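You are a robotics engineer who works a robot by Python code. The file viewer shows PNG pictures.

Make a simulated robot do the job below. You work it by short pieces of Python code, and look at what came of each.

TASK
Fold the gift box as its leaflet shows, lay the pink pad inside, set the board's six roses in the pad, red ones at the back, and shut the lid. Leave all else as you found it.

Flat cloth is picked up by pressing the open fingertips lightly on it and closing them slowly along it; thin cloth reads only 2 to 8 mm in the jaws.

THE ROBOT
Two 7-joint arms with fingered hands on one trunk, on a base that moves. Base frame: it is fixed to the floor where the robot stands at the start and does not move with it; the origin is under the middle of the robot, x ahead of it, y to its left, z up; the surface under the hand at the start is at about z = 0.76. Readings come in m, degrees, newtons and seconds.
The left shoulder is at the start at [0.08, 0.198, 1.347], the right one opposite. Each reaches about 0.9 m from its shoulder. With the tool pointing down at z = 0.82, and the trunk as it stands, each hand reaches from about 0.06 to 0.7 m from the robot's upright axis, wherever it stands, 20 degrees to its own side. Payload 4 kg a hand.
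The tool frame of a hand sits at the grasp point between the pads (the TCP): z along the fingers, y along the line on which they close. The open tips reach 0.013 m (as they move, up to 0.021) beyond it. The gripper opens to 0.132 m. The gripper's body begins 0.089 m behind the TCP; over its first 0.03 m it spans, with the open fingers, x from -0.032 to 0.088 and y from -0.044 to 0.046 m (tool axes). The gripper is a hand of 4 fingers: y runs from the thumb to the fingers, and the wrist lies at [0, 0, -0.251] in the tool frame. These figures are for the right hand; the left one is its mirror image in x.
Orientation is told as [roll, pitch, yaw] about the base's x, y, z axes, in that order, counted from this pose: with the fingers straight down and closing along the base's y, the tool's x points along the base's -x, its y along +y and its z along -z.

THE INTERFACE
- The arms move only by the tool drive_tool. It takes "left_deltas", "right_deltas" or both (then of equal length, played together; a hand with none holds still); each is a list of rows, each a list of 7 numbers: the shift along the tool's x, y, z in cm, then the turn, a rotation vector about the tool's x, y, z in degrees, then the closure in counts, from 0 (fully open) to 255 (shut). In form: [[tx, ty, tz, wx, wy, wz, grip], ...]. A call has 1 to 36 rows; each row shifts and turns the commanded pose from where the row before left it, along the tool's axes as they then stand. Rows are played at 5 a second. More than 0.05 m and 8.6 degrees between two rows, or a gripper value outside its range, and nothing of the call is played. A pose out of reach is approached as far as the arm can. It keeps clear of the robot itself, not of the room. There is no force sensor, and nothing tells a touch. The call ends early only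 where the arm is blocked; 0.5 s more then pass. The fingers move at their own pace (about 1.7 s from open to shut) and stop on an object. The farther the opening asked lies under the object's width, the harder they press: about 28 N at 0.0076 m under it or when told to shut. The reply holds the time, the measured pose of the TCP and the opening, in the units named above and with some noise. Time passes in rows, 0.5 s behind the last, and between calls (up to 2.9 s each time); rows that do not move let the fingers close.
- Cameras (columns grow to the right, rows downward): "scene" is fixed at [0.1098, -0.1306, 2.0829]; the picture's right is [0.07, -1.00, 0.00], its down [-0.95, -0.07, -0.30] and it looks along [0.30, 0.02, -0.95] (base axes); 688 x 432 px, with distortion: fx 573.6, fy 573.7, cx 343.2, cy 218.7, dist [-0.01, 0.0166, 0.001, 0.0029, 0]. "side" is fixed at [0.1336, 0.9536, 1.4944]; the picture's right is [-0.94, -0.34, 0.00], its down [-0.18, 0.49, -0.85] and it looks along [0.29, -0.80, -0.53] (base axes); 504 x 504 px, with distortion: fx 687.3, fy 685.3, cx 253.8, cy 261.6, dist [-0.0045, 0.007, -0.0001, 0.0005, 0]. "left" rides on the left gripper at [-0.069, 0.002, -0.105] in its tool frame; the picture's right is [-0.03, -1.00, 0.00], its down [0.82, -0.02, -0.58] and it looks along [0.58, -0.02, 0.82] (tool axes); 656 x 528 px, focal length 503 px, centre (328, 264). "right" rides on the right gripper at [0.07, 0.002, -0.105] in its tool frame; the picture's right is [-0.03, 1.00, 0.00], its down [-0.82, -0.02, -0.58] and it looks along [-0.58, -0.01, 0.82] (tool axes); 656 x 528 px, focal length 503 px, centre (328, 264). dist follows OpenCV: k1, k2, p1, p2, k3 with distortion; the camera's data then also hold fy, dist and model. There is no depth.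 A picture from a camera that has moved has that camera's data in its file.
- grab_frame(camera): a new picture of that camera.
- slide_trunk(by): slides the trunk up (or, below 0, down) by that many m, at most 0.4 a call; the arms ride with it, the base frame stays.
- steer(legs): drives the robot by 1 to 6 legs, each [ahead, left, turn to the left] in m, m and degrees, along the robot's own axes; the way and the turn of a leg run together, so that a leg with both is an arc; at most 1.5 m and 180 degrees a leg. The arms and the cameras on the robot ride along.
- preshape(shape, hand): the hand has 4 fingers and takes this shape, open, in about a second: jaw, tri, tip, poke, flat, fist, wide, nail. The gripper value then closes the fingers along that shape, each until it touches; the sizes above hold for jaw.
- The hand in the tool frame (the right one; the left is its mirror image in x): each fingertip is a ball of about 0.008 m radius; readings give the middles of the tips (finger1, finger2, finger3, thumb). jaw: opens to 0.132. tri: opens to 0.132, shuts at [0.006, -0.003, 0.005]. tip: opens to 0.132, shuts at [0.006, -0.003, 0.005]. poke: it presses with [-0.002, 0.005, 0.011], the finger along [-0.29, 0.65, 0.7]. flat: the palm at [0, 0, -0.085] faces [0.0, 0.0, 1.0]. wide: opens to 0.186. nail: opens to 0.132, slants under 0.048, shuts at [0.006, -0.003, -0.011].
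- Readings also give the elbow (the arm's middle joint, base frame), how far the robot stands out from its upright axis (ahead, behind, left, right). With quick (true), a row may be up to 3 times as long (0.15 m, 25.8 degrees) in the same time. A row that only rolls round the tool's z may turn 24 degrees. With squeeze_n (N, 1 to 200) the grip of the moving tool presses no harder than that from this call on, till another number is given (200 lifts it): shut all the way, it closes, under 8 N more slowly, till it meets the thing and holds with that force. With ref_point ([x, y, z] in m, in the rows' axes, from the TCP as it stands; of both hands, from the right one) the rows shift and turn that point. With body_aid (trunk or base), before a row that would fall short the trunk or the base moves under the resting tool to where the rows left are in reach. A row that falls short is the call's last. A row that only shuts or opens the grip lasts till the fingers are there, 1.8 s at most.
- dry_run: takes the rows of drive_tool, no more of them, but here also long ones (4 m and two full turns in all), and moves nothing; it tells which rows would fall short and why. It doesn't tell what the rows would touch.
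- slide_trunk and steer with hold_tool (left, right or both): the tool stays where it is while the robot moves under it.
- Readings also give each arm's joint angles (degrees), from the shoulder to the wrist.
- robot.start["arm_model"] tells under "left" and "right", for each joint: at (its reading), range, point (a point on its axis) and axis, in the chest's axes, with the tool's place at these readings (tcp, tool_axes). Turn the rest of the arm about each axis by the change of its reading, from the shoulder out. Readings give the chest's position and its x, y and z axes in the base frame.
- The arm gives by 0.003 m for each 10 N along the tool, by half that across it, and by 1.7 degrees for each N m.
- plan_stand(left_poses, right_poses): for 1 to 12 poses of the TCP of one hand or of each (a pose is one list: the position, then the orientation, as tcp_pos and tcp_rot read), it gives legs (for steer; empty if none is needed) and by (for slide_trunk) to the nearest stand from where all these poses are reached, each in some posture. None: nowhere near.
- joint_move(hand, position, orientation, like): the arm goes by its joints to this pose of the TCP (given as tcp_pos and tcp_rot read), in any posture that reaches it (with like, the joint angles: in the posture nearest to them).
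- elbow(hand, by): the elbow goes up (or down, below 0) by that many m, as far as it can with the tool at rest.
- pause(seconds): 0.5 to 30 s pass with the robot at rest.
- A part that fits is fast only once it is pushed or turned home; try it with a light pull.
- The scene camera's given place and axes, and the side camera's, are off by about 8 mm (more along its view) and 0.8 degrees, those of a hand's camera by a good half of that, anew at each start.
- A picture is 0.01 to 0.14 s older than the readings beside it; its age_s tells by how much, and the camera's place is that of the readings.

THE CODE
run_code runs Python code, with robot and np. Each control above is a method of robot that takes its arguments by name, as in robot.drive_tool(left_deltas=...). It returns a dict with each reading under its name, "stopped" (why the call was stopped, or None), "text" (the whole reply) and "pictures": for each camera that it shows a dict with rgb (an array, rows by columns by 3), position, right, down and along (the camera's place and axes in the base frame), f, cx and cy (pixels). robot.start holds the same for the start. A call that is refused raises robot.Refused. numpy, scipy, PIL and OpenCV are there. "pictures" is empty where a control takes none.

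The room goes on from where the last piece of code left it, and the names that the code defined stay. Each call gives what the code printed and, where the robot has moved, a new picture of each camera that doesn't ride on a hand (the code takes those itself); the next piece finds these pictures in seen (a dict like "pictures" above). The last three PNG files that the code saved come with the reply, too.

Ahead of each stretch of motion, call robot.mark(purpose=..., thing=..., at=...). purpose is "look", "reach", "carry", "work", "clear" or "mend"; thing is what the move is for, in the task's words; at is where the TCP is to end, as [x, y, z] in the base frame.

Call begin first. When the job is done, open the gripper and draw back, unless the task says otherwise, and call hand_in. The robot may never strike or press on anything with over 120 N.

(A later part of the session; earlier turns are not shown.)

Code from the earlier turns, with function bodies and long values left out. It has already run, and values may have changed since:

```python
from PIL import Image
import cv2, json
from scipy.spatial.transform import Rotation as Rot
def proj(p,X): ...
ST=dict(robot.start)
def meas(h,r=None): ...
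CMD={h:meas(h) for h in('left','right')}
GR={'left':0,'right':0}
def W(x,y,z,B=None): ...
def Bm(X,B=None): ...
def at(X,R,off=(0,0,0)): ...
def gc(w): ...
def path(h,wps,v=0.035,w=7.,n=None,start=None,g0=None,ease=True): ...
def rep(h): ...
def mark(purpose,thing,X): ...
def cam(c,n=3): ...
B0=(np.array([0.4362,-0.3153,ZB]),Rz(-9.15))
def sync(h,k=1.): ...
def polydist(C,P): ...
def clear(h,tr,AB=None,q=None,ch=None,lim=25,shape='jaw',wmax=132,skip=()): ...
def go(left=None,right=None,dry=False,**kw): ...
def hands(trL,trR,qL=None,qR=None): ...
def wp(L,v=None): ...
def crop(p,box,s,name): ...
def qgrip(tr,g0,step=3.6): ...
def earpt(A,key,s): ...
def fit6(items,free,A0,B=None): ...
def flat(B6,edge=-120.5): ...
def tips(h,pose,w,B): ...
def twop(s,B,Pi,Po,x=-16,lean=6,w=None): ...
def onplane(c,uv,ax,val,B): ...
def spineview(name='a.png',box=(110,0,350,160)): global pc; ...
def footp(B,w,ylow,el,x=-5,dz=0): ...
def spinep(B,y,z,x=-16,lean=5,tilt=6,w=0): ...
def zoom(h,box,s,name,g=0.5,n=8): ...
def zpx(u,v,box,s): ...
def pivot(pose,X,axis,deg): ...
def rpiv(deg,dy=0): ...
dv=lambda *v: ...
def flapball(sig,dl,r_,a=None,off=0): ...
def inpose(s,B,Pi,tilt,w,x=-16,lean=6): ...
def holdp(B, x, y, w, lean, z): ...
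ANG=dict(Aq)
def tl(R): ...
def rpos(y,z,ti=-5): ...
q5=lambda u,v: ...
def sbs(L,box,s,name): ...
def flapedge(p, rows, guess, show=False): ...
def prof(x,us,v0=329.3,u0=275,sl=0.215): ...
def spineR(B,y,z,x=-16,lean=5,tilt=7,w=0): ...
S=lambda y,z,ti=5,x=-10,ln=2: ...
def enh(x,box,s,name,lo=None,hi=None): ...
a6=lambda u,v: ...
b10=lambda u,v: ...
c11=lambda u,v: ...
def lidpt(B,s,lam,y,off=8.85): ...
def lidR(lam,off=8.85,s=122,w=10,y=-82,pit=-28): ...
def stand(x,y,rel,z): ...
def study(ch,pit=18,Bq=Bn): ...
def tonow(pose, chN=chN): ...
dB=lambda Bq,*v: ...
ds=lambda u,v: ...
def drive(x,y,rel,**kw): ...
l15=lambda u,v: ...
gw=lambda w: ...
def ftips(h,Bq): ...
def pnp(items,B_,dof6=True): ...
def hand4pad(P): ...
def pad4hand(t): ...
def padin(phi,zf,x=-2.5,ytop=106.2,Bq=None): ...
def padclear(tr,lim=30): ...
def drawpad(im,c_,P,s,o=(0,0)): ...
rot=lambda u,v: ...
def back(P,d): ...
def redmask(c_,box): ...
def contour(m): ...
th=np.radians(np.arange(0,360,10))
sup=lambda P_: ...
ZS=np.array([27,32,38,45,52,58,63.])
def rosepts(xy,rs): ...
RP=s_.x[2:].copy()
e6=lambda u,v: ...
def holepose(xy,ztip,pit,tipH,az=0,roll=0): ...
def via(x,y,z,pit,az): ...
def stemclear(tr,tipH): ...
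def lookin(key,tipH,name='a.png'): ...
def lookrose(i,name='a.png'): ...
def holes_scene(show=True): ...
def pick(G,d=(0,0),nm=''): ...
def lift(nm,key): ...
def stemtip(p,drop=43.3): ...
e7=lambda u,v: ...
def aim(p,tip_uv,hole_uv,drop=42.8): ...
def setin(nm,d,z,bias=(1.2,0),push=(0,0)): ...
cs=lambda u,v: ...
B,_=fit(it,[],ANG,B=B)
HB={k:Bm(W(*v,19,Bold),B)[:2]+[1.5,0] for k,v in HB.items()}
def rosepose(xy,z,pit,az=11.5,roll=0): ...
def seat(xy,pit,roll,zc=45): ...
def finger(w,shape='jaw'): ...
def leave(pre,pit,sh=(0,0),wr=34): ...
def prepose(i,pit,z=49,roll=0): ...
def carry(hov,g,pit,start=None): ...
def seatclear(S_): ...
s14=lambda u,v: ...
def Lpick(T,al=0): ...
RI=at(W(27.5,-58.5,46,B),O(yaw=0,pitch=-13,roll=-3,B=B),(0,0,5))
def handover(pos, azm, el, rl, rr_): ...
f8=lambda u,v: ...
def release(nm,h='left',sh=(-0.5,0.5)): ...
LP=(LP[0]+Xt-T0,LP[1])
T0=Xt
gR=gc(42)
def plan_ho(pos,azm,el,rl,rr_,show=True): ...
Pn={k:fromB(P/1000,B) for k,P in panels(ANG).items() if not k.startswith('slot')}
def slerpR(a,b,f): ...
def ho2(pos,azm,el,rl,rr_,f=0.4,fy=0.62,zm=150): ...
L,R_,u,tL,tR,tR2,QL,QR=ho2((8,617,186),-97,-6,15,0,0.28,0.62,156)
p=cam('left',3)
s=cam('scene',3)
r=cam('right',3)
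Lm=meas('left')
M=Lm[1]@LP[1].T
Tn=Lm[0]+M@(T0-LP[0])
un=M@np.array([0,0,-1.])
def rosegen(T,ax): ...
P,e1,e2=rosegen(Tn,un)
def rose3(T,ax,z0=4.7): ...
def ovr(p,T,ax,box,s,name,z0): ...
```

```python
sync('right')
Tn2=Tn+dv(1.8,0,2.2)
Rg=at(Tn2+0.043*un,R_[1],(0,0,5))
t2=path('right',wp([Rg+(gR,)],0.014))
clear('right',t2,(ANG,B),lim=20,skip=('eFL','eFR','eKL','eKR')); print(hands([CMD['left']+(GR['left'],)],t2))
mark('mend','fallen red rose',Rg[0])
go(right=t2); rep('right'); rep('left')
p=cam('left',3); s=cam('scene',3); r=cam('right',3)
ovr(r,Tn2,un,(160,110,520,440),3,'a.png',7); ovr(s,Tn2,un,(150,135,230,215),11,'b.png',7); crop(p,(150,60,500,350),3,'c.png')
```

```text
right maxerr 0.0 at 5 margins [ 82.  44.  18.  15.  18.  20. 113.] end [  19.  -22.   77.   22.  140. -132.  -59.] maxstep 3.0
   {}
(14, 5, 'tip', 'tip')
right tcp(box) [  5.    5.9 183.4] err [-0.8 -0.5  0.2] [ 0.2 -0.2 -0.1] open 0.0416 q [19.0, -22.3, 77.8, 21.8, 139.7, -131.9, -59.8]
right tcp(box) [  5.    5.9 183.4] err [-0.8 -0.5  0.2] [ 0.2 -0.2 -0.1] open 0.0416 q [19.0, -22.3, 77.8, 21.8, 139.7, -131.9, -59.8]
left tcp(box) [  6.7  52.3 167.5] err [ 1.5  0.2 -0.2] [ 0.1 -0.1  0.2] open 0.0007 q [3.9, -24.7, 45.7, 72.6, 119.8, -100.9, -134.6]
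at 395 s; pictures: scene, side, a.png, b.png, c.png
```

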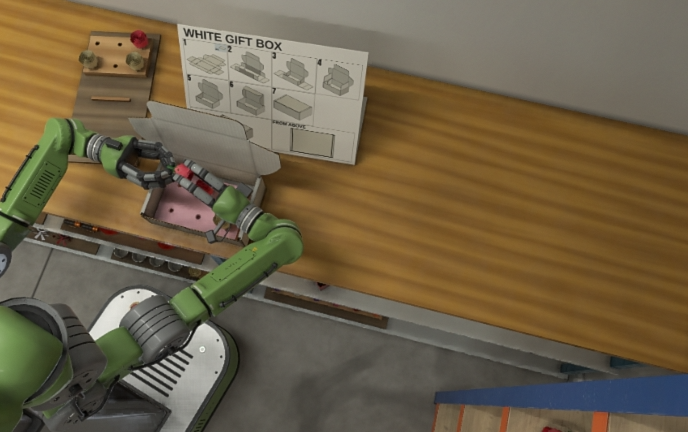

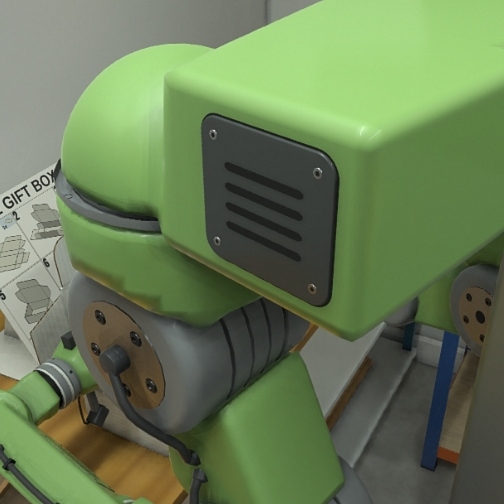

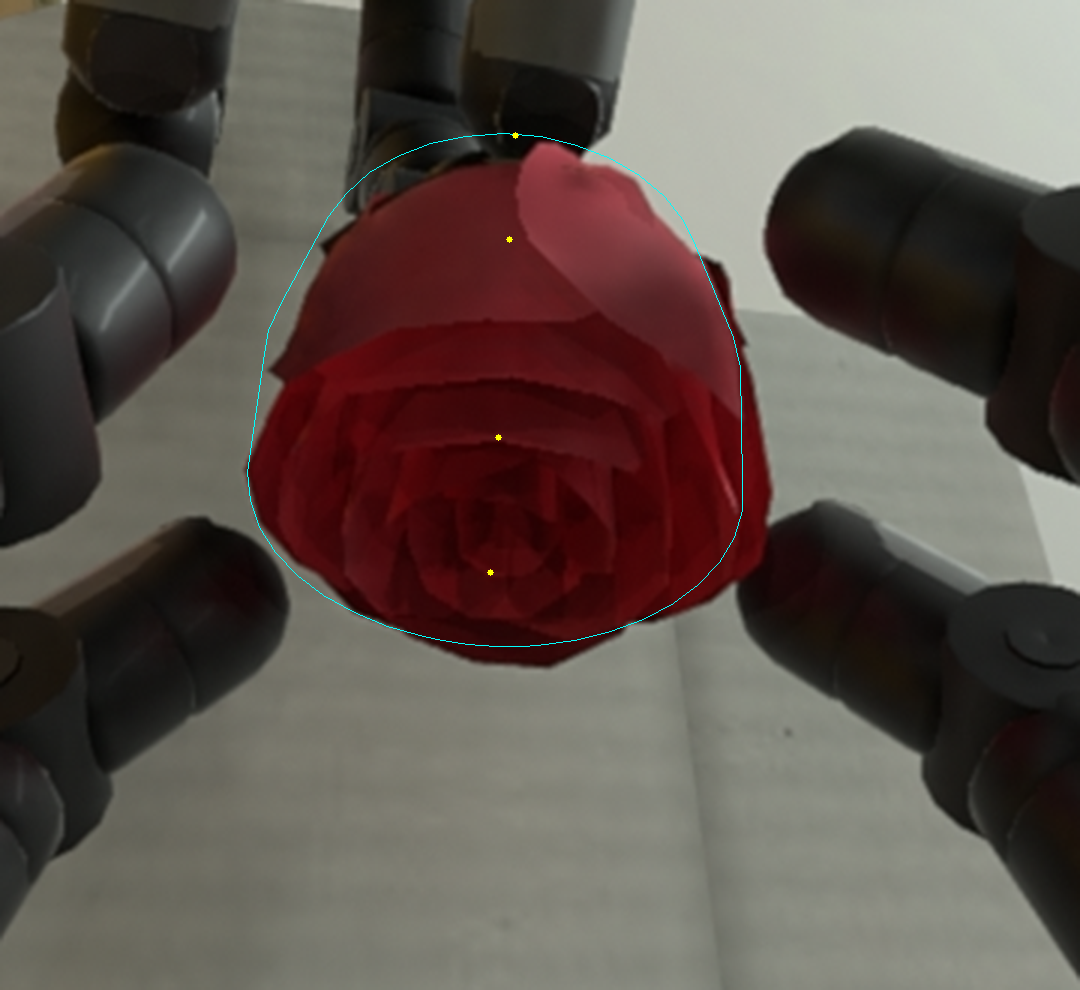

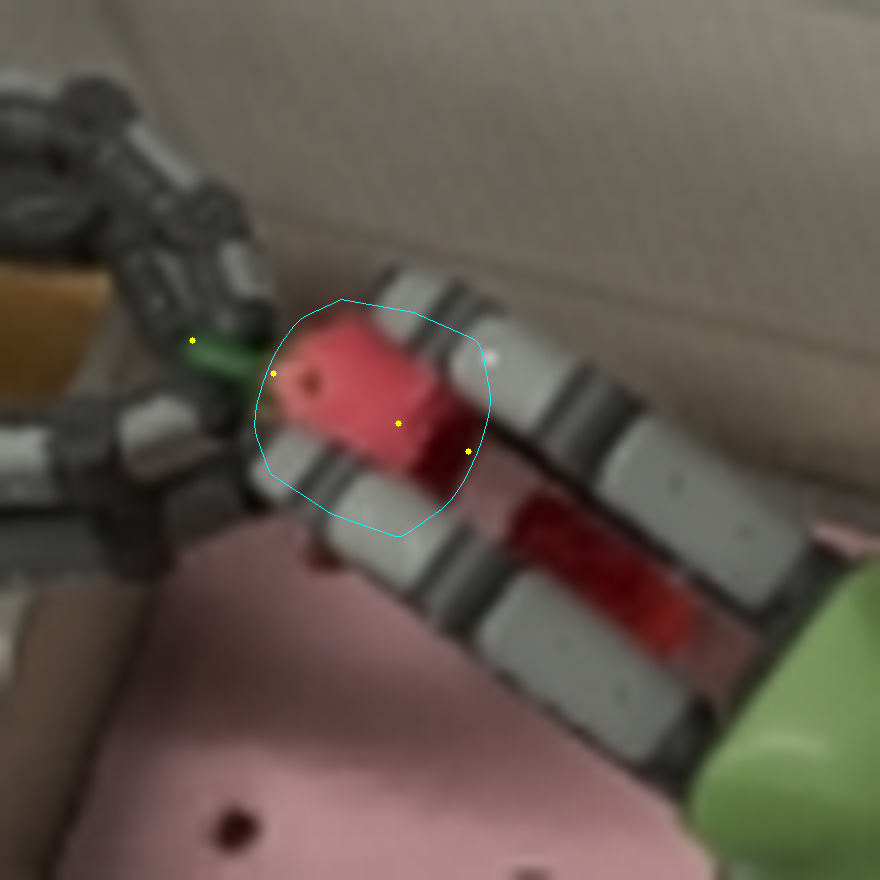

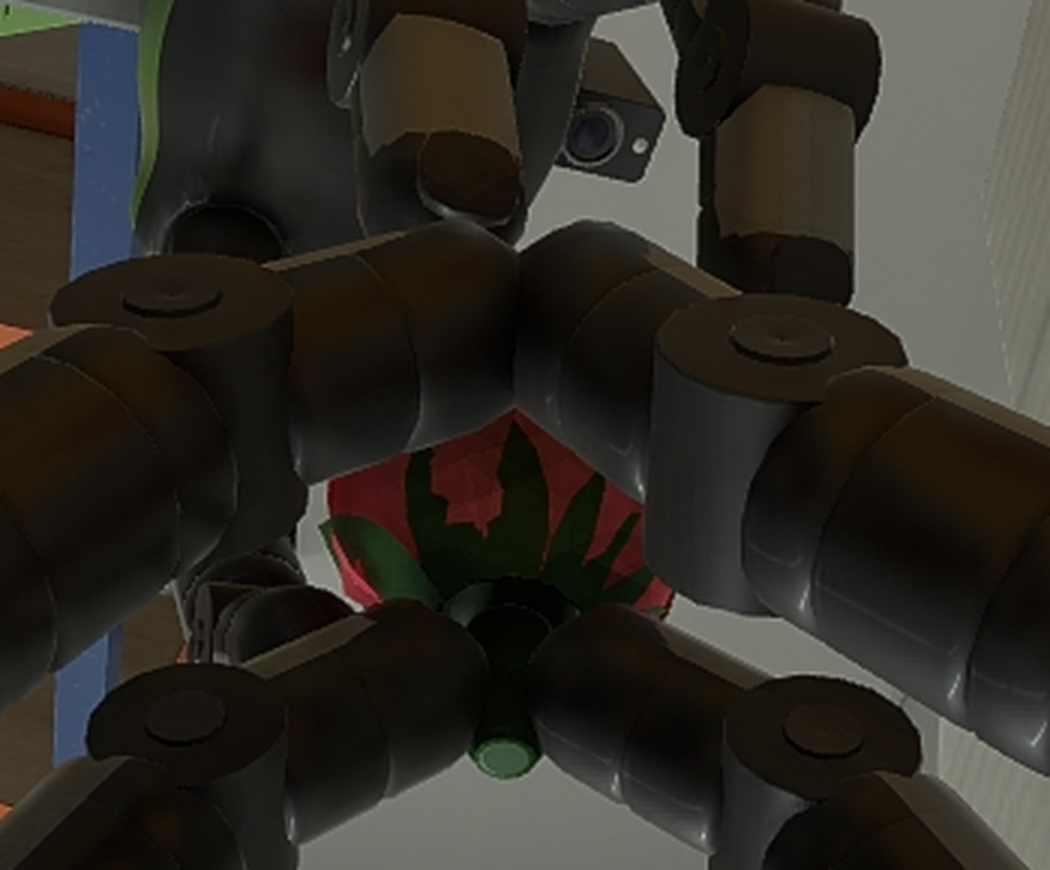

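```python
go(right=[CMD['right']+(gc(16),)],squeeze_n=8); print(ST['right_fingertips'],ST['right_opening'],ST['left_fingertips'])
p=cam('left',3); s=cam('scene',3); r=cam('right',3)
ovr(r,Tn2,un,(160,110,520,440),3,'a.png',7); ovr(s,Tn2,un,(150,135,230,215),11,'b.png',7); ovr(p,Tn2,un,(220,150,420,350),4,'c.png',7)
Hg=meas('right'); Lm=meas('left')
```

```text
right tcp(box) [  5.1   6.2 183.5] err [-0.7 -0.2  0.3] [ 0.2 -0.1 -0.1] open 0.0286 q [19.0, -22.3, 77.8, 21.8, 139.7, -131.9, -59.8]
[[0.0176, 0.0218, 0.0051], [-0.0181, 0.0203, 0.0049], [-0.0175, -0.0209, 0.0033], [0.0181, -0.0217, 0.005]] 0.0286 [[-0.0178, 0.0051, 0.0035], [0.0176, 0.0094, 0.005], [0.0175, -0.0106, 0.0046], [-0.0184, -0.0064, 0.0037]]
at 396 s; pictures: scene, side, a.png, b.png, c.png
```

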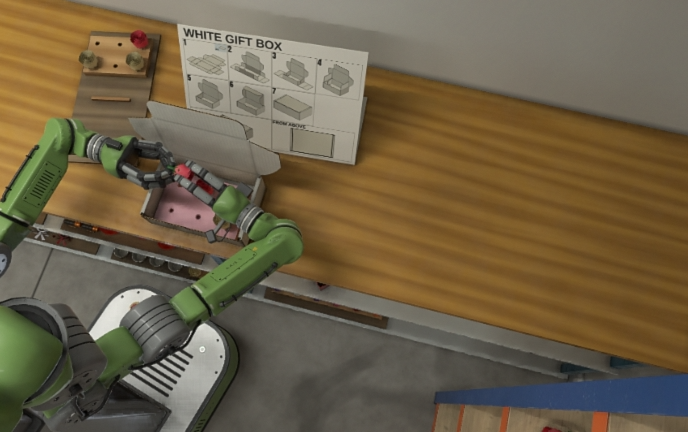

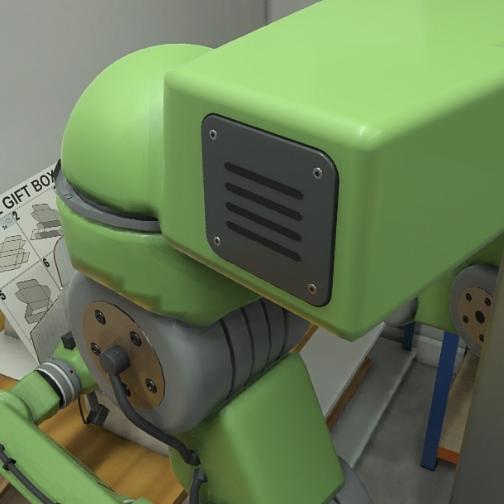

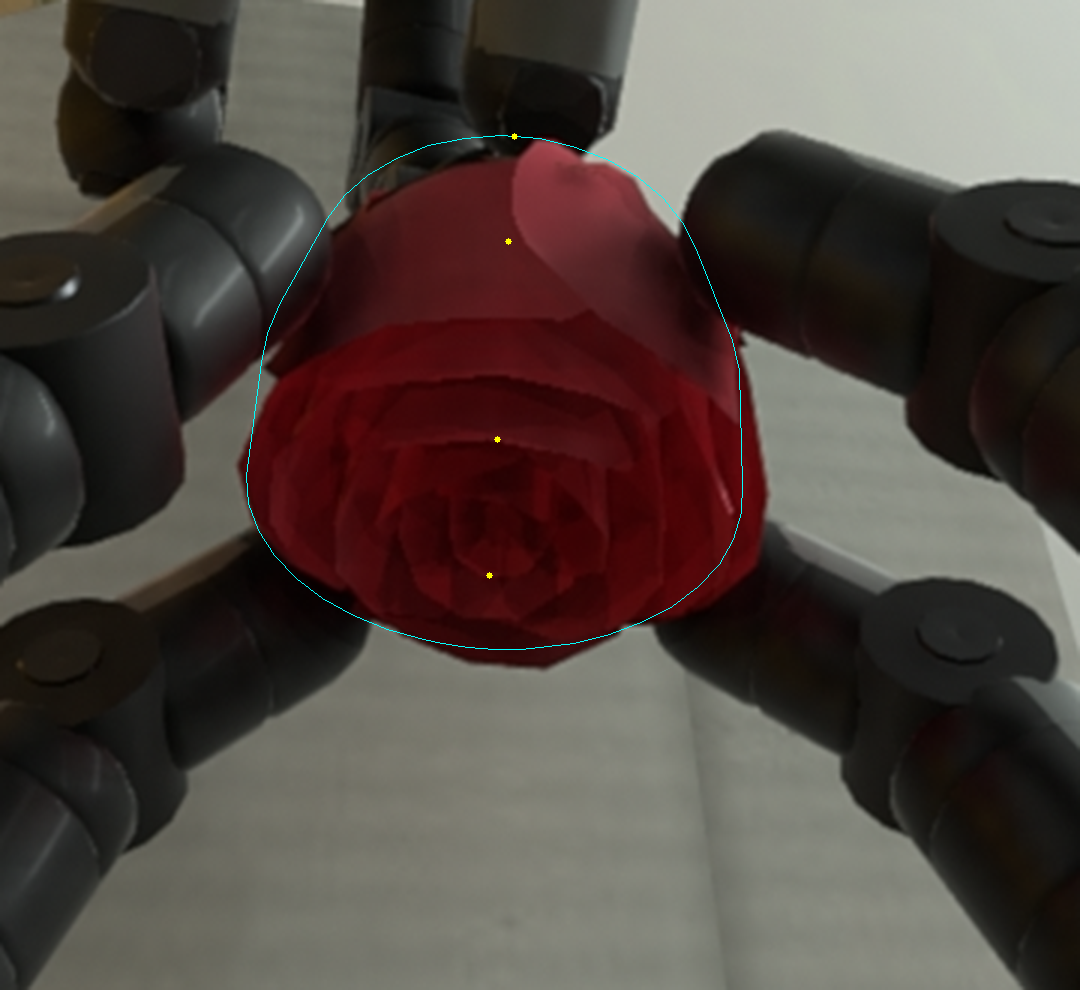

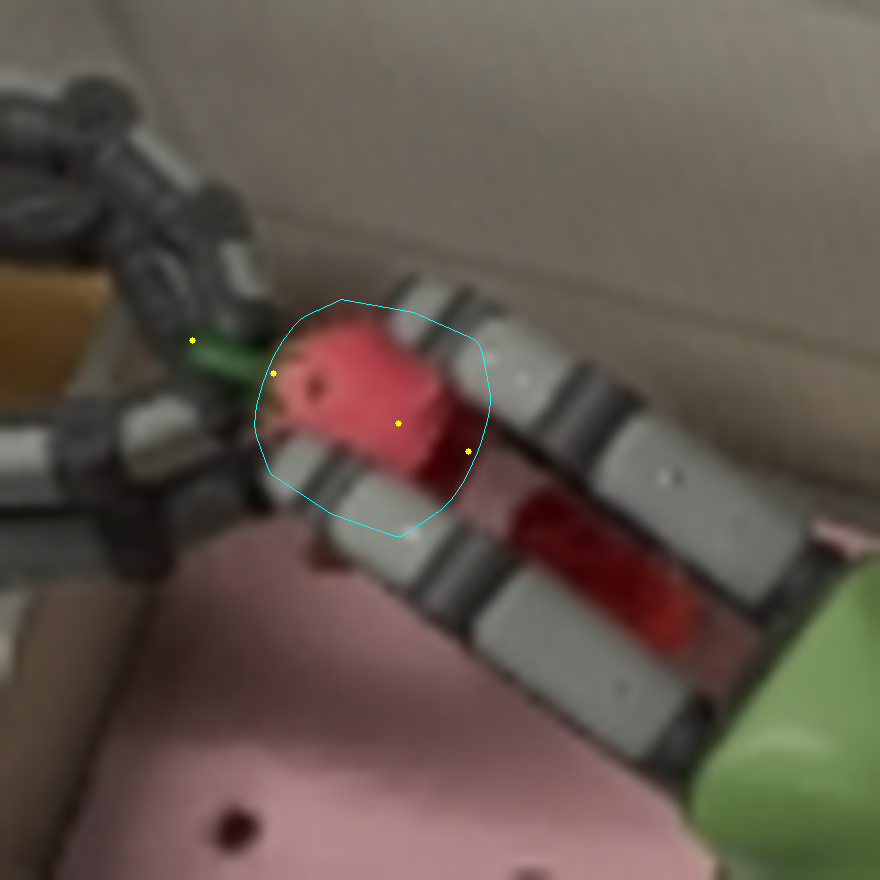

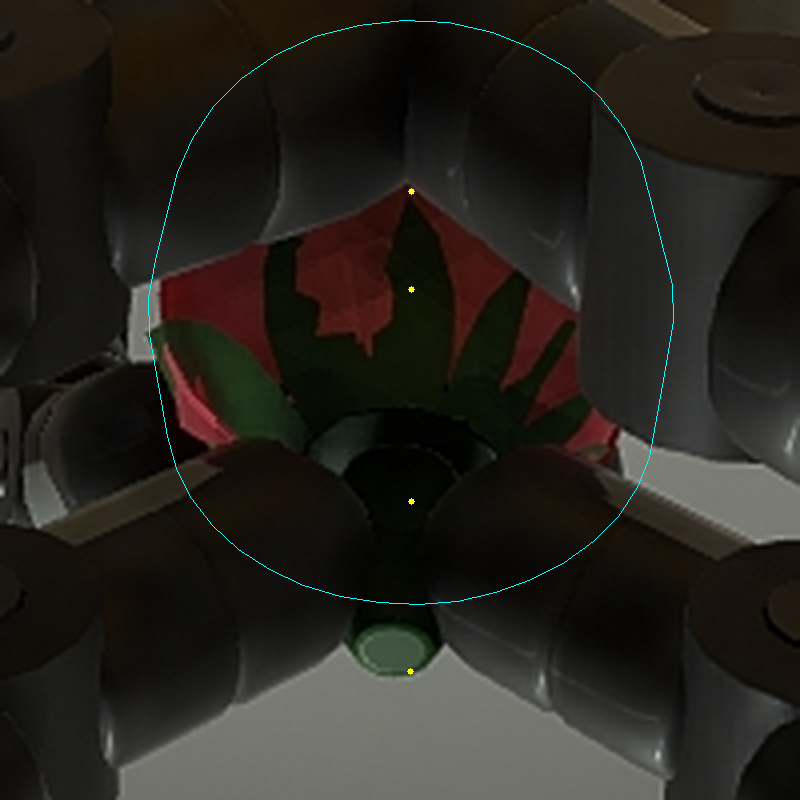

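```python
c0=CMD['left']; mark('clear','fallen red rose',back(c0,40)[0])
tl=[c0+(gc(24),)]+[back(c0,d)+(gc(24),) for d in (3,12,26,40)]
print(hands(tl,[CMD['right']+(GR['right'],)]))
go(left=tl); print(ST['right_fingertips'],ST['left_opening'])
p=cam('left',4); s=cam('scene',4); r=cam('right',4)
ovr(r,Tn2,un,(160,60,520,440),3,'a.png',7); ovr(s,Tn2,un,(150,135,230,215),11,'b.png',7); ovr(p,Tn2,un,(200,50,450,300),4,'c.png',7)
Hg=meas('right')
```

```text
(16, 0, 'tip', 'tip')
left tcp(box) [ 11.  91. 170.] err [ 2.4 -0.9  1.7] [0.1 0.  0.1] open 0.0243 q [10.7, -25.1, 46.0, 72.7, 124.8, -110.3, -130.3]
[[0.0176, 0.0218, 0.0051], [-0.0181, 0.0203, 0.0049], [-0.0175, -0.0209, 0.0033], [0.0181, -0.0217, 0.005]] 0.0243
at 399 s; pictures: scene, side, a.png, b.png, c.png
```

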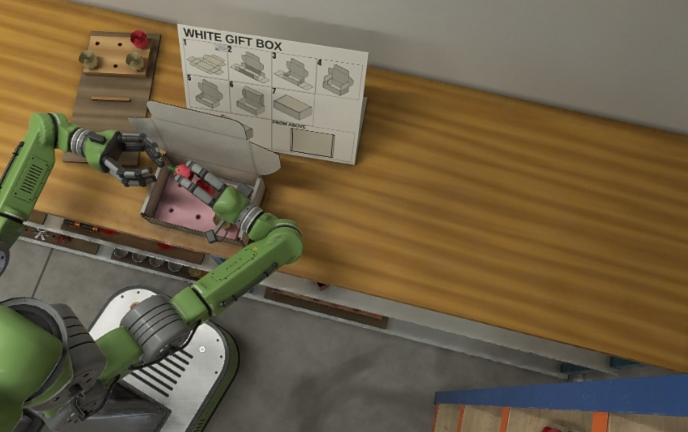

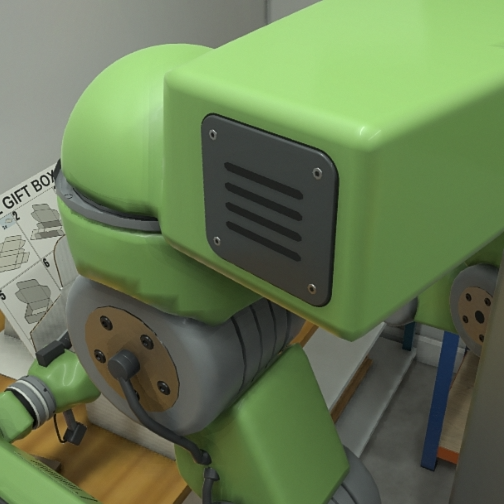

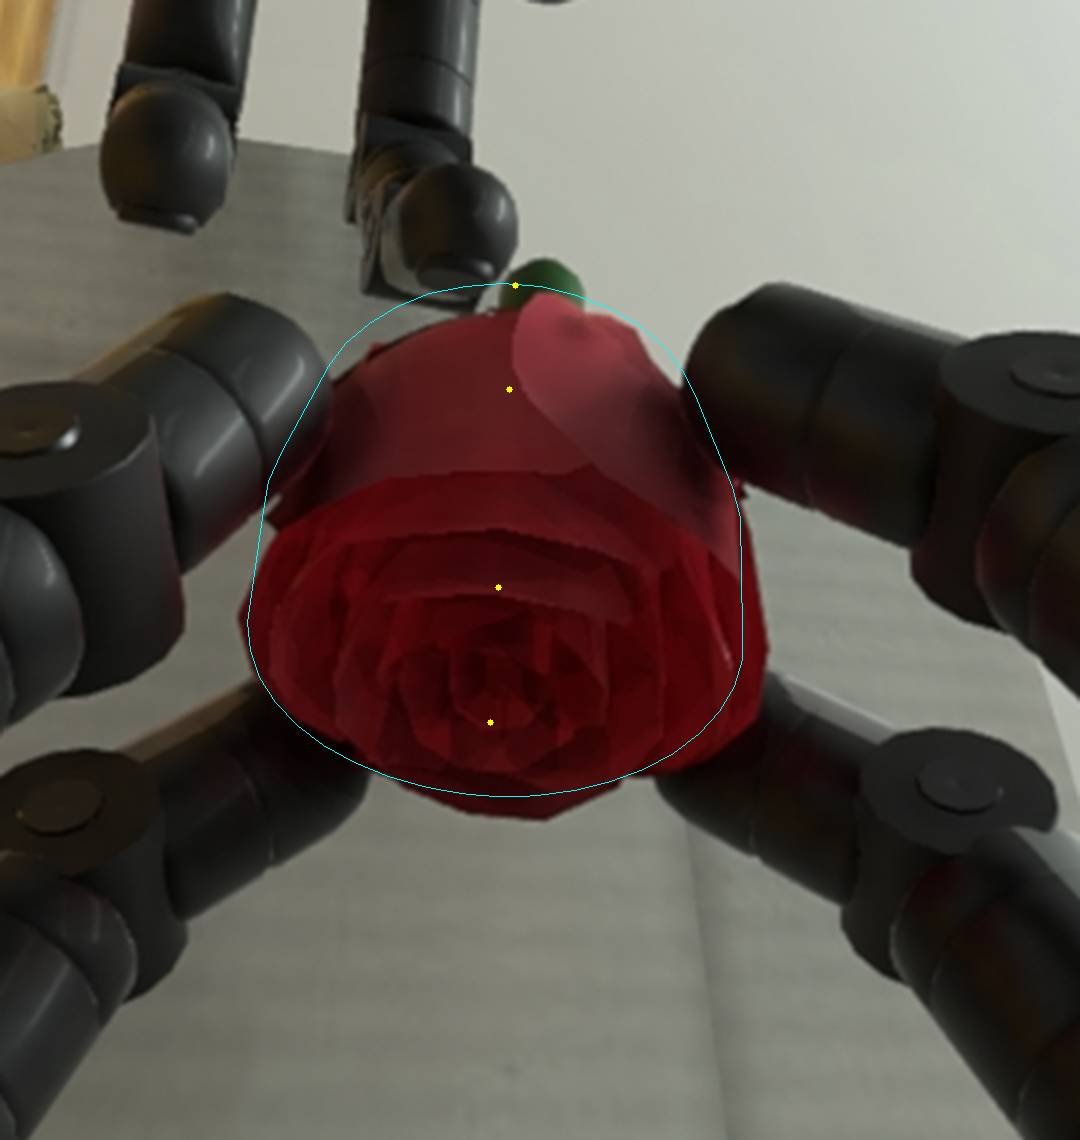

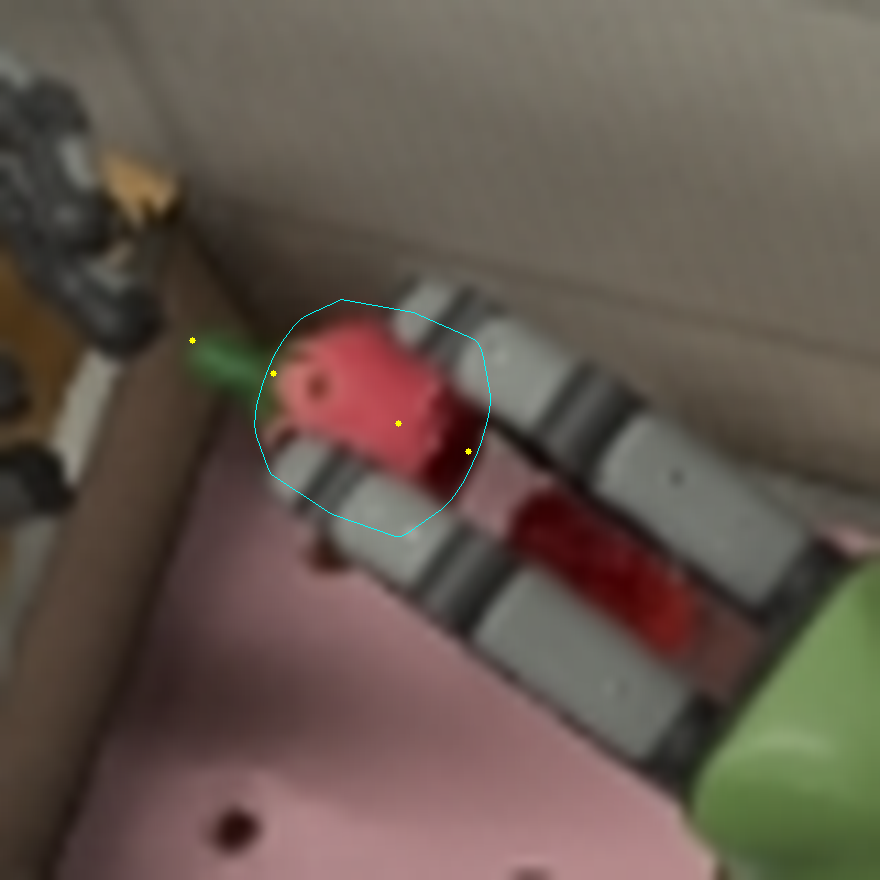

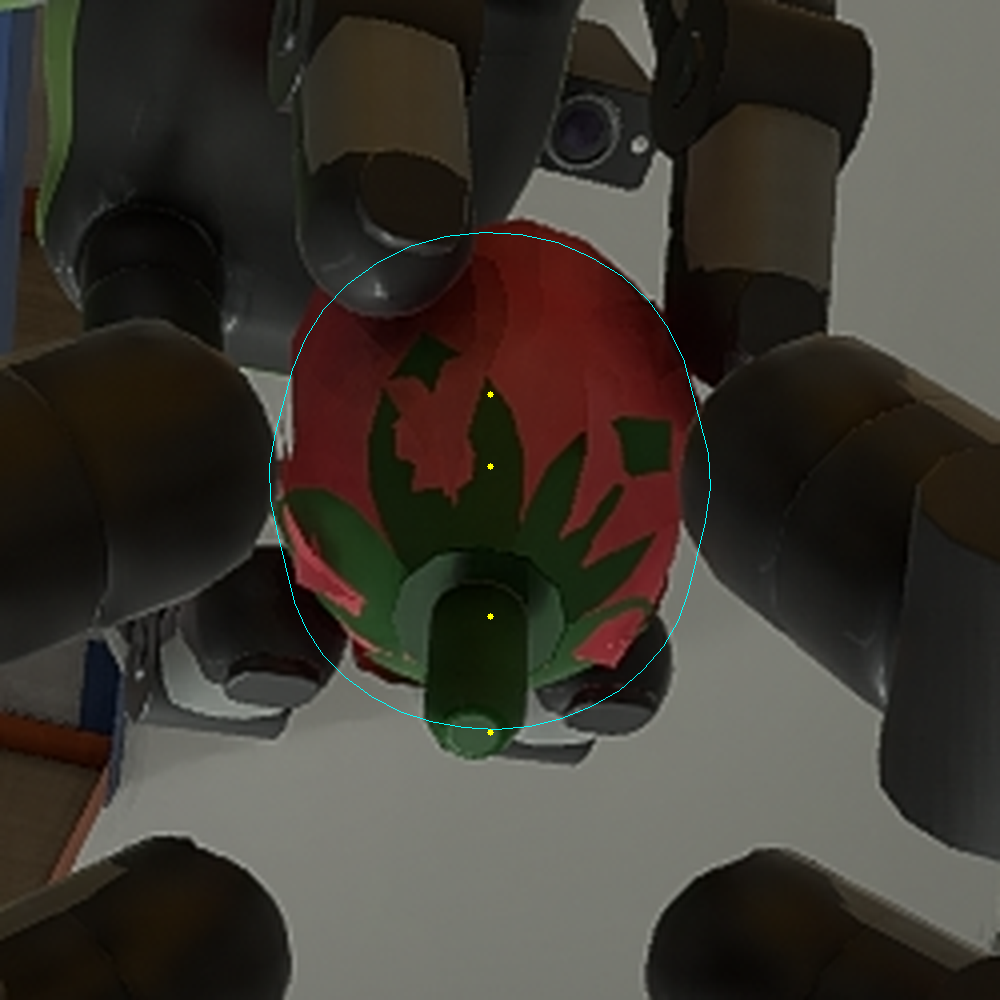

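```python
sync('left'); sync('right')
tipR=Hg[1].T@(Tn2-Hg[0])*1000+np.array([1.0,2.6,0]); print(tipR)
axH=np.array([0,0.6,5])-tipR; axH/=np.linalg.norm(axH); aw=RI[1]@axH; print('rose axis with RI',aw@B[1])
cr=np.cross(aw,[0,0,1]); RI2=Rot.from_rotvec(0.6*cr).as_matrix()@RI[1]; print('tool z',RI2[:,2]@B[1], 'rose',(RI2@axH)@B[1])
gRr=GR['right']
hovR=at(W(*HB[(1,-1)],29,B),RI2,tipR); r0=CMD['right']
tR=path('right',wp([(W(10,-34,172,B),slerpR(r0[1],RI2,0.4),gRr),(hovR[0]+dB(B,-7,6,52),slerpR(r0[1],RI2,0.93),gRr)],0.028)+wp([hovR+(gRr,)],0.02),w=6.5)
QR=clear('right',tR,(ANG,B),lim=25,skip=('eFL','eFR','eKL','eKR')); print(QR[:,:2].round().T.tolist(),len(tR))
seat=at(W(*HB[(1,-1)],1,B),RI2,tipR); clear('right',[seat+(gc(42),)],(ANG,B),q=QR[-1],lim=25,skip=('eFL','eFR','eKL','eKR'))
print(min(round(min(polydist((t[0]+t[1]@tipR/1000)[None],P)[0]*1000 for P in Pn.values())) for t in tR))
G2,pre2=prepose(2,11); l0=CMD['left']; g42=gc(42)
v1=via(30,783,150,7,4); v1=(v1[0],slerpR(l0[1],v1[1],0.55))
v2=via(165,866,122,11,10); v2=(v2[0],slerpR(l0[1],v2[1],0.93))
tL=qgrip(path('left',wp([v1+(gc(34),),v2+(g42,),(pre2[0]+dB(B0,-28,-2,24),pre2[1],g42)],0.043)+wp([pre2+(g42,)],0.025),w=7),GR['left'],5)
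QL=clear('left',tL,(ANG,B),lim=30,skip=('eFL','eFR','eKL','eKR')); print(QL[:,:2].round().T.tolist(),len(tL), hands(tL,tR))
```

```text
[10.41160871  4.35072247 47.5342206 ]
rose axis with RI [ 0.01312032 -0.03308261  0.9993665 ]
tool z [ 0.23259943 -0.07027982 -0.97003003] rose [ 0.00525072 -0.01323959  0.99989857]
right maxerr 0.0 at 10 margins [ 86.  39.  15.  20.  27.  27. 113.] end [ -10.  -21.   61.   74.   41. -126.  -51.] maxstep 7.0
   {'bR/fing': (20, 18), 'bR/tip': (23, 18), 'sR/fing': (24, 18)}
[[20.0, 20.0, 21.0, 21.0, 20.0, 20.0, 18.0, 17.0, 14.0, 11.0, 8.0, 4.0, 0.0, -3.0, -6.0, -8.0, -9.0, -10.0, -10.0], [-22.0, -23.0, -24.0, -24.0, -24.0, -24.0, -25.0, -25.0, -26.0, -26.0, -27.0, -27.0, -26.0, -26.0, -25.0, -24.0, -22.0, -21.0, -21.0]] 19
right maxerr 0.0 at 0 margins [ 97.  46.  38.  72. 126.  44. 117.] end [ -10.  -20.   57.   74.   38. -120.  -55.] maxstep 0
   {'bR/fing': (3, 0), 'sR/fing': (7, 0), 'bR/tip': (10, 0), 'sR/tip': (15, 0), 'K/tip': (25, 0)}
29
left maxerr 0.1 at 17 margins [88. 15. 16. 24. 42. 39. 44.] end [   6.   32.   40.   26.   30. -106.  -36.] maxstep 16.0
   {'dL/fing': (24, 0)}
[[11.0, 13.0, 15.0, 17.0, 18.0, 19.0, 19.0, 19.0, 18.0, 17.0, 16.0, 14.0, 12.0, 11.0, 9.0, 8.0, 8.0, 7.0, 5.0, 5.0, 6.0, 6.0], [-27.0, -32.0, -36.0, -40.0, -44.0, -46.0, -48.0, -50.0, -51.0, -51.0, -51.0, -49.0, -46.0, -41.0, -34.0, -26.0, -17.0, -4.0, 13.0, 24.0, 29.0, 32.0]] 22 (64, 0, 'tip', 'tip')
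at 399 s; pictures: none, as the robot has not moved
```

```python
va=via(34,783,125,7,4); vb=via(165,866,120,11,10)
def tryL(pa,fa,pb,fb):
    v0=(W(*pa,B0),slerpR(l0[1],va[1],fa)); v1=(W(*pb,B0),slerpR(l0[1],va[1],fb))
    tL=qgrip(path('left',wp([v0+(gc(24),),v1+(gc(34),),vb+(g42,),(pre2[0]+dB(B0,-28,-2,24),pre2[1],g42)],0.043)+wp([pre2+(g42,)],0.025),w=7.5),GR['left'],5)
    QL=clear('left',tL,(ANG,B),lim=30,skip=('eFL','eFR','eKL','eKR')); print(QL[:,:3].round().astype(int).T.tolist(),len(tL), hands(tL,tR)); return tL
print(Bm(l0[0],B0))
for a in [((12,690,140),0.5,(40,775,118),0.92),((12,680,135),0.55,(45,775,110),0.95),((15,700,130),0.55,(55,790,105),0.95)]:
    tL=tryL(*a)
```

```text
[ 10.2 654.6 170. ]
left maxerr 0.0 at 11 margins [96. 15. 15. 29. 43. 29. 43.] end [   6.   32.   36.   31.   31. -108.  -35.] maxstep 13.0
   {'dL/fing': (18, 16), 'dL/tip': (24, 16), 'lid/fing': (27, 0)}
[[10, 10, 9, 8, 7, 5, 3, 1, -2, -4, -7, -9, -10, -11, -10, -9, -6, -1, 3, 5, 5, 5, 5, 6, 6], [-27, -31, -36, -40, -43, -46, -49, -51, -51, -51, -51, -50, -49, -45, -41, -39, -36, -29, -19, -9, 3, 16, 25, 30, 32], [47, 49, 51, 54, 56, 59, 61, 64, 64, 67, 71, 75, 79, 80, 80, 80, 80, 79, 76, 71, 63, 53, 45, 39, 36]] 25 (57, 0, 'tip', 'tip')
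left maxerr 0.0 at 11 margins [93. 15. 15. 29. 43. 28. 43.] end [   6.   32.   36.   31.   31. -108.  -35.] maxstep 12.0
   {'dL/fing': (13, 17), 'dL/tip': (21, 16), 'lid/fing': (27, 0)}
[[10, 10, 9, 8, 6, 4, 1, -2, -5, -7, -10, -12, -13, -14, -13, -12, -10, -6, -1, 3, 5, 5, 5, 5, 6, 6], [-27, -31, -35, -39, -43, -46, -48, -50, -51, -51, -51, -51, -49, -45, -41, -38, -36, -33, -26, -18, -8, 4, 16, 25, 30, 32], [47, 49, 51, 54, 56, 58, 61, 63, 65, 67, 70, 74, 79, 80, 80, 80, 80, 80, 78, 75, 70, 62, 53, 45, 39, 36]] 26 (57, 0, 'tip', 'tip')
left maxerr 0.0 at 11 margins [97. 15. 15. 28. 43. 30. 43.] end [   6.   32.   37.   30.   30. -107.  -35.] maxstep 13.0
   {'dL/fing': (14, 16), 'dL/tip': (24, 15), 'lid/fing': (27, 0)}
[[10, 10, 9, 8, 7, 6, 4, 1, -1, -3, -6, -8, -9, -10, -9, -8, -6, -1, 3, 5, 5, 5, 5, 6, 6], [-27, -31, -36, -40, -43, -46, -49, -51, -51, -51, -51, -50, -48, -45, -40, -37, -34, -28, -20, -10, 3, 15, 24, 30, 32], [47, 49, 51, 54, 56, 58, 61, 63, 64, 66, 69, 73, 78, 80, 80, 80, 80, 80, 77, 72, 64, 55, 46, 40, 37]] 25 (57, 0, 'tip', 'tip')
at 399 s; pictures: none, as the robot has not moved
```

```python
def swing(Ra,Rb,fs,ft):
    za,zb=Ra[:,2],Rb[:,2]; c=np.cross(za,zb); rv=c/np.linalg.norm(c)*np.arccos(za@zb)
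    S=Rot.from_rotvec(rv).as_matrix(); tw=Rot.from_matrix((S@Ra).T@Rb).as_rotvec()
    return Rot.from_rotvec(fs*rv).as_matrix()@Ra@Rot.from_rotvec(ft*tw).as_matrix()
def tryL(pts):
    V=[(W(*p_,B0),swing(l0[1],va[1],fs,ft),gc(w_)) for p_,fs,ft,w_ in pts]
    tL=qgrip(path('left',wp(V+[vb+(g42,),(pre2[0]+dB(B0,-28,-2,24),pre2[1],g42)],0.043)+wp([pre2+(g42,)],0.025),w=7.5),GR['left'],5)
    QL=clear('left',tL,(ANG,B),lim=30,skip=('eFL','eFR','eKL','eKR')); print(QL[:,:3].round().astype(int).T.tolist(),len(tL), hands(tL,tR)); return tL
for a in [[((14,662,160),0.4,0.1,24),((16,690,132),0.85,0.3,24),((36,785,116),1,0.75,34)],
          [((20,665,165),0.35,0.1,24),((22,700,140),0.8,0.35,24),((36,785,116),1,0.8,34)],
          [((14,652,160),0.4,0.05,24),((16,675,132),0.9,0.2,24),((36,785,116),1,0.6,34)]]:
    tL=tryL(a)
```

```text
left maxerr 0.0 at 8 margins [89. 32. 15. 31. 43. 20. 44.] end [   6.   32.   35.   33.   31. -109.  -35.] maxstep 12.0
   {'dL/fing': (21, 0), 'lid/fing': (25, 0), 'dL/tip': (29, 14)}
[[10, 10, 9, 7, 5, 3, 0, -3, -7, -11, -14, -17, -18, -18, -18, -17, -15, -13, -10, -5, 0, 3, 5, 5, 5, 5, 6, 6], [-25, -27, -29, -30, -31, -32, -32, -32, -32, -31, -31, -30, -30, -31, -32, -33, -34, -34, -34, -31, -24, -16, -6, 6, 17, 26, 30, 32], [47, 50, 53, 56, 59, 61, 64, 67, 70, 72, 74, 76, 77, 79, 80, 80, 80, 80, 80, 79, 77, 73, 67, 60, 50, 43, 37, 35]] 28 (57, 0, 'tip', 'tip')
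left maxerr 0.0 at 23 margins [92. 32. 15. 31. 43. 19. 44.] end [   6.   33.   34.   33.   31. -109.  -35.] maxstep 12.0
   {'dL/fing': (16, 6), 'lid/fing': (21, 5), 'dL/tip': (25, 12), 'lid/tip': (26, 8), 'dL/body': (29, 1)}
[[10, 10, 9, 8, 6, 4, 1, -2, -5, -8, -11, -13, -14, -15, -15, -15, -13, -11, -7, -1, 3, 5, 5, 5, 5, 6, 6], [-25, -27, -28, -29, -30, -31, -31, -32, -32, -32, -32, -32, -32, -33, -34, -34, -34, -34, -32, -26, -17, -7, 5, 17, 25, 31, 33], [47, 50, 53, 56, 59, 62, 65, 68, 71, 74, 76, 78, 79, 80, 80, 80, 80, 80, 79, 77, 73, 68, 60, 50, 43, 37, 34]] 27 (57, 0, 'tip', 'tip')
left maxerr 0.0 at 9 margins [84. 32. 15. 29. 43. 19. 44.] end [   6.   32.   36.   31.   31. -108.  -35.] maxstep 12.0
   {'lid/fing': (22, 5), 'dL/fing': (22, 6), 'dL/tip': (27, 16), 'lid/tip': (28, 13)}
[[10, 9, 8, 6, 4, 2, -1, -4, -8, -12, -16, -19, -22, -23, -22, -20, -18, -15, -12, -9, -6, -3, 0, 3, 4, 5, 5, 5, 5, 6, 6], [-25, -27, -28, -29, -30, -31, -31, -31, -30, -29, -28, -27, -26, -26, -27, -30, -32, -34, -34, -34, -32, -29, -25, -20, -13, -5, 7, 18, 26, 30, 32], [47, 50, 52, 55, 58, 60, 62, 65, 68, 70, 73, 75, 76, 77, 78, 79, 80, 80, 80, 80, 80, 79, 78, 76, 73, 68, 60, 51, 44, 39, 36]] 31 (56, 0, 'tip', 'tip')
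at 399 s; pictures: none, as the robot has not moved
```

```python
tL=tryL([((12,662,160),0.4,0.1,24),((14,690,132),0.85,0.3,24),((33,785,116),1,0.75,34)])
go(left=tL,right=tR,dry=True)
mark('carry','red rose',hovR[0])
go(left=tL,right=tR); rep('left'); rep('right'); print(ST['right_fingertips'])
def lookin2(h,key,tipH,name='a.png'):
    p=cam(h,5); Hn=meas(h); im=np.array(Image.fromarray(p['rgb']).resize((984,792),Image.LANCZOS))
    for k,xy in HB.items():
        uv=(proj(p,np.array([W(xy[0]+7*np.cos(a),xy[1]+7*np.sin(a),19,B) for a in th]))+0.5)*1.5-0.5
        if np.abs(uv).max()<3000: cv2.polylines(im,[(uv*16).astype('int32')],True,(0,255,255),1,cv2.LINE_AA,4)
    T=Hn[0]+Hn[1]@tipH/1000; uv=(proj(p,T)+0.5)*1.5-0.5; cv2.circle(im,(int(uv[0]),int(uv[1])),2,(255,255,0),-1); Image.fromarray(im).save(name); print('tip',Bm(T,B),'hole',HB[key]); return p
r=lookin2('right',(1,-1),tipR); enh(r,(250,50,390,190),7,'b.png'); p=lookrose(2,'c.png')
```

```text
left maxerr 0.0 at 8 margins [88. 31. 15. 31. 43. 19. 44.] end [   6.   33.   34.   33.   31. -109.  -35.] maxstep 12.0
   {'dL/fing': (22, 0), 'lid/fing': (26, 1)}
[[10, 10, 9, 7, 5, 3, 0, -3, -7, -11, -14, -17, -18, -19, -18, -17, -15, -13, -10, -5, 0, 3, 5, 5, 5, 5, 6, 6], [-25, -27, -29, -30, -31, -32, -33, -33, -33, -32, -31, -31, -31, -32, -33, -34, -34, -35, -34, -31, -25, -16, -6, 6, 17, 26, 31, 33], [47, 50, 53, 56, 59, 61, 64, 67, 70, 72, 75, 76, 78, 79, 80, 80, 80, 80, 80, 79, 76, 73, 67, 59, 50, 43, 37, 34]] 28 (57, 0, 'tip', 'tip')
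dry 28 every row is in reach
left fingertips at the last pose, as now bent (base frame): [[0.858, 0.459, 0.837], [0.893, 0.459, 0.844], [0.891, 0.499, 0.844], [0.856, 0.498, 0.837]]
right fingertips at the last pose, as now bent (base frame): [[0.53, 0.201, 0.829], [0.565, 0.194, 0.837], [0.558, 0.154, 0.841], [0.523, 0.159, 0.832]]
left tcp(box) [306.1 290.1  82.9] err [-0.8 -0.4 -1. ] [-0.1  0.1  0.1] open 0.0429 q [6.2, 29.8, 41.0, 28.4, 30.6, -107.6, -35.3]
right tcp(box) [ 28.  -60.   77.4] err [ 1.4 -0.7 -0.4] [0.1 0.  0.3] open 0.029 q [-10.6, -26.0, 71.9, 65.9, 38.6, -121.0, -54.5]
left tcp(box) [306.1 290.1  82.9] err [-0.8 -0.4 -1. ] [-0.1  0.1  0.1] open 0.0429 q [6.2, 29.8, 41.0, 28.4, 30.6, -107.6, -35.3]
right tcp(box) [ 28.  -60.   77.4] err [ 1.4 -0.7 -0.4] [0.1 0.  0.3] open 0.029 q [-10.6, -26.0, 71.9, 65.9, 38.6, -121.0, -54.5]
[[0.0176, 0.0218, 0.0051], [-0.0179, 0.0193, 0.0046], [-0.0175, -0.0209, 0.0033], [0.0181, -0.0217, 0.005]]
tip [ 28.9 -59.1  28.6] hole [ 27.5509886 -58.4641354]
at 405 s; pictures: scene, side, a.png, b.png, c.png
```

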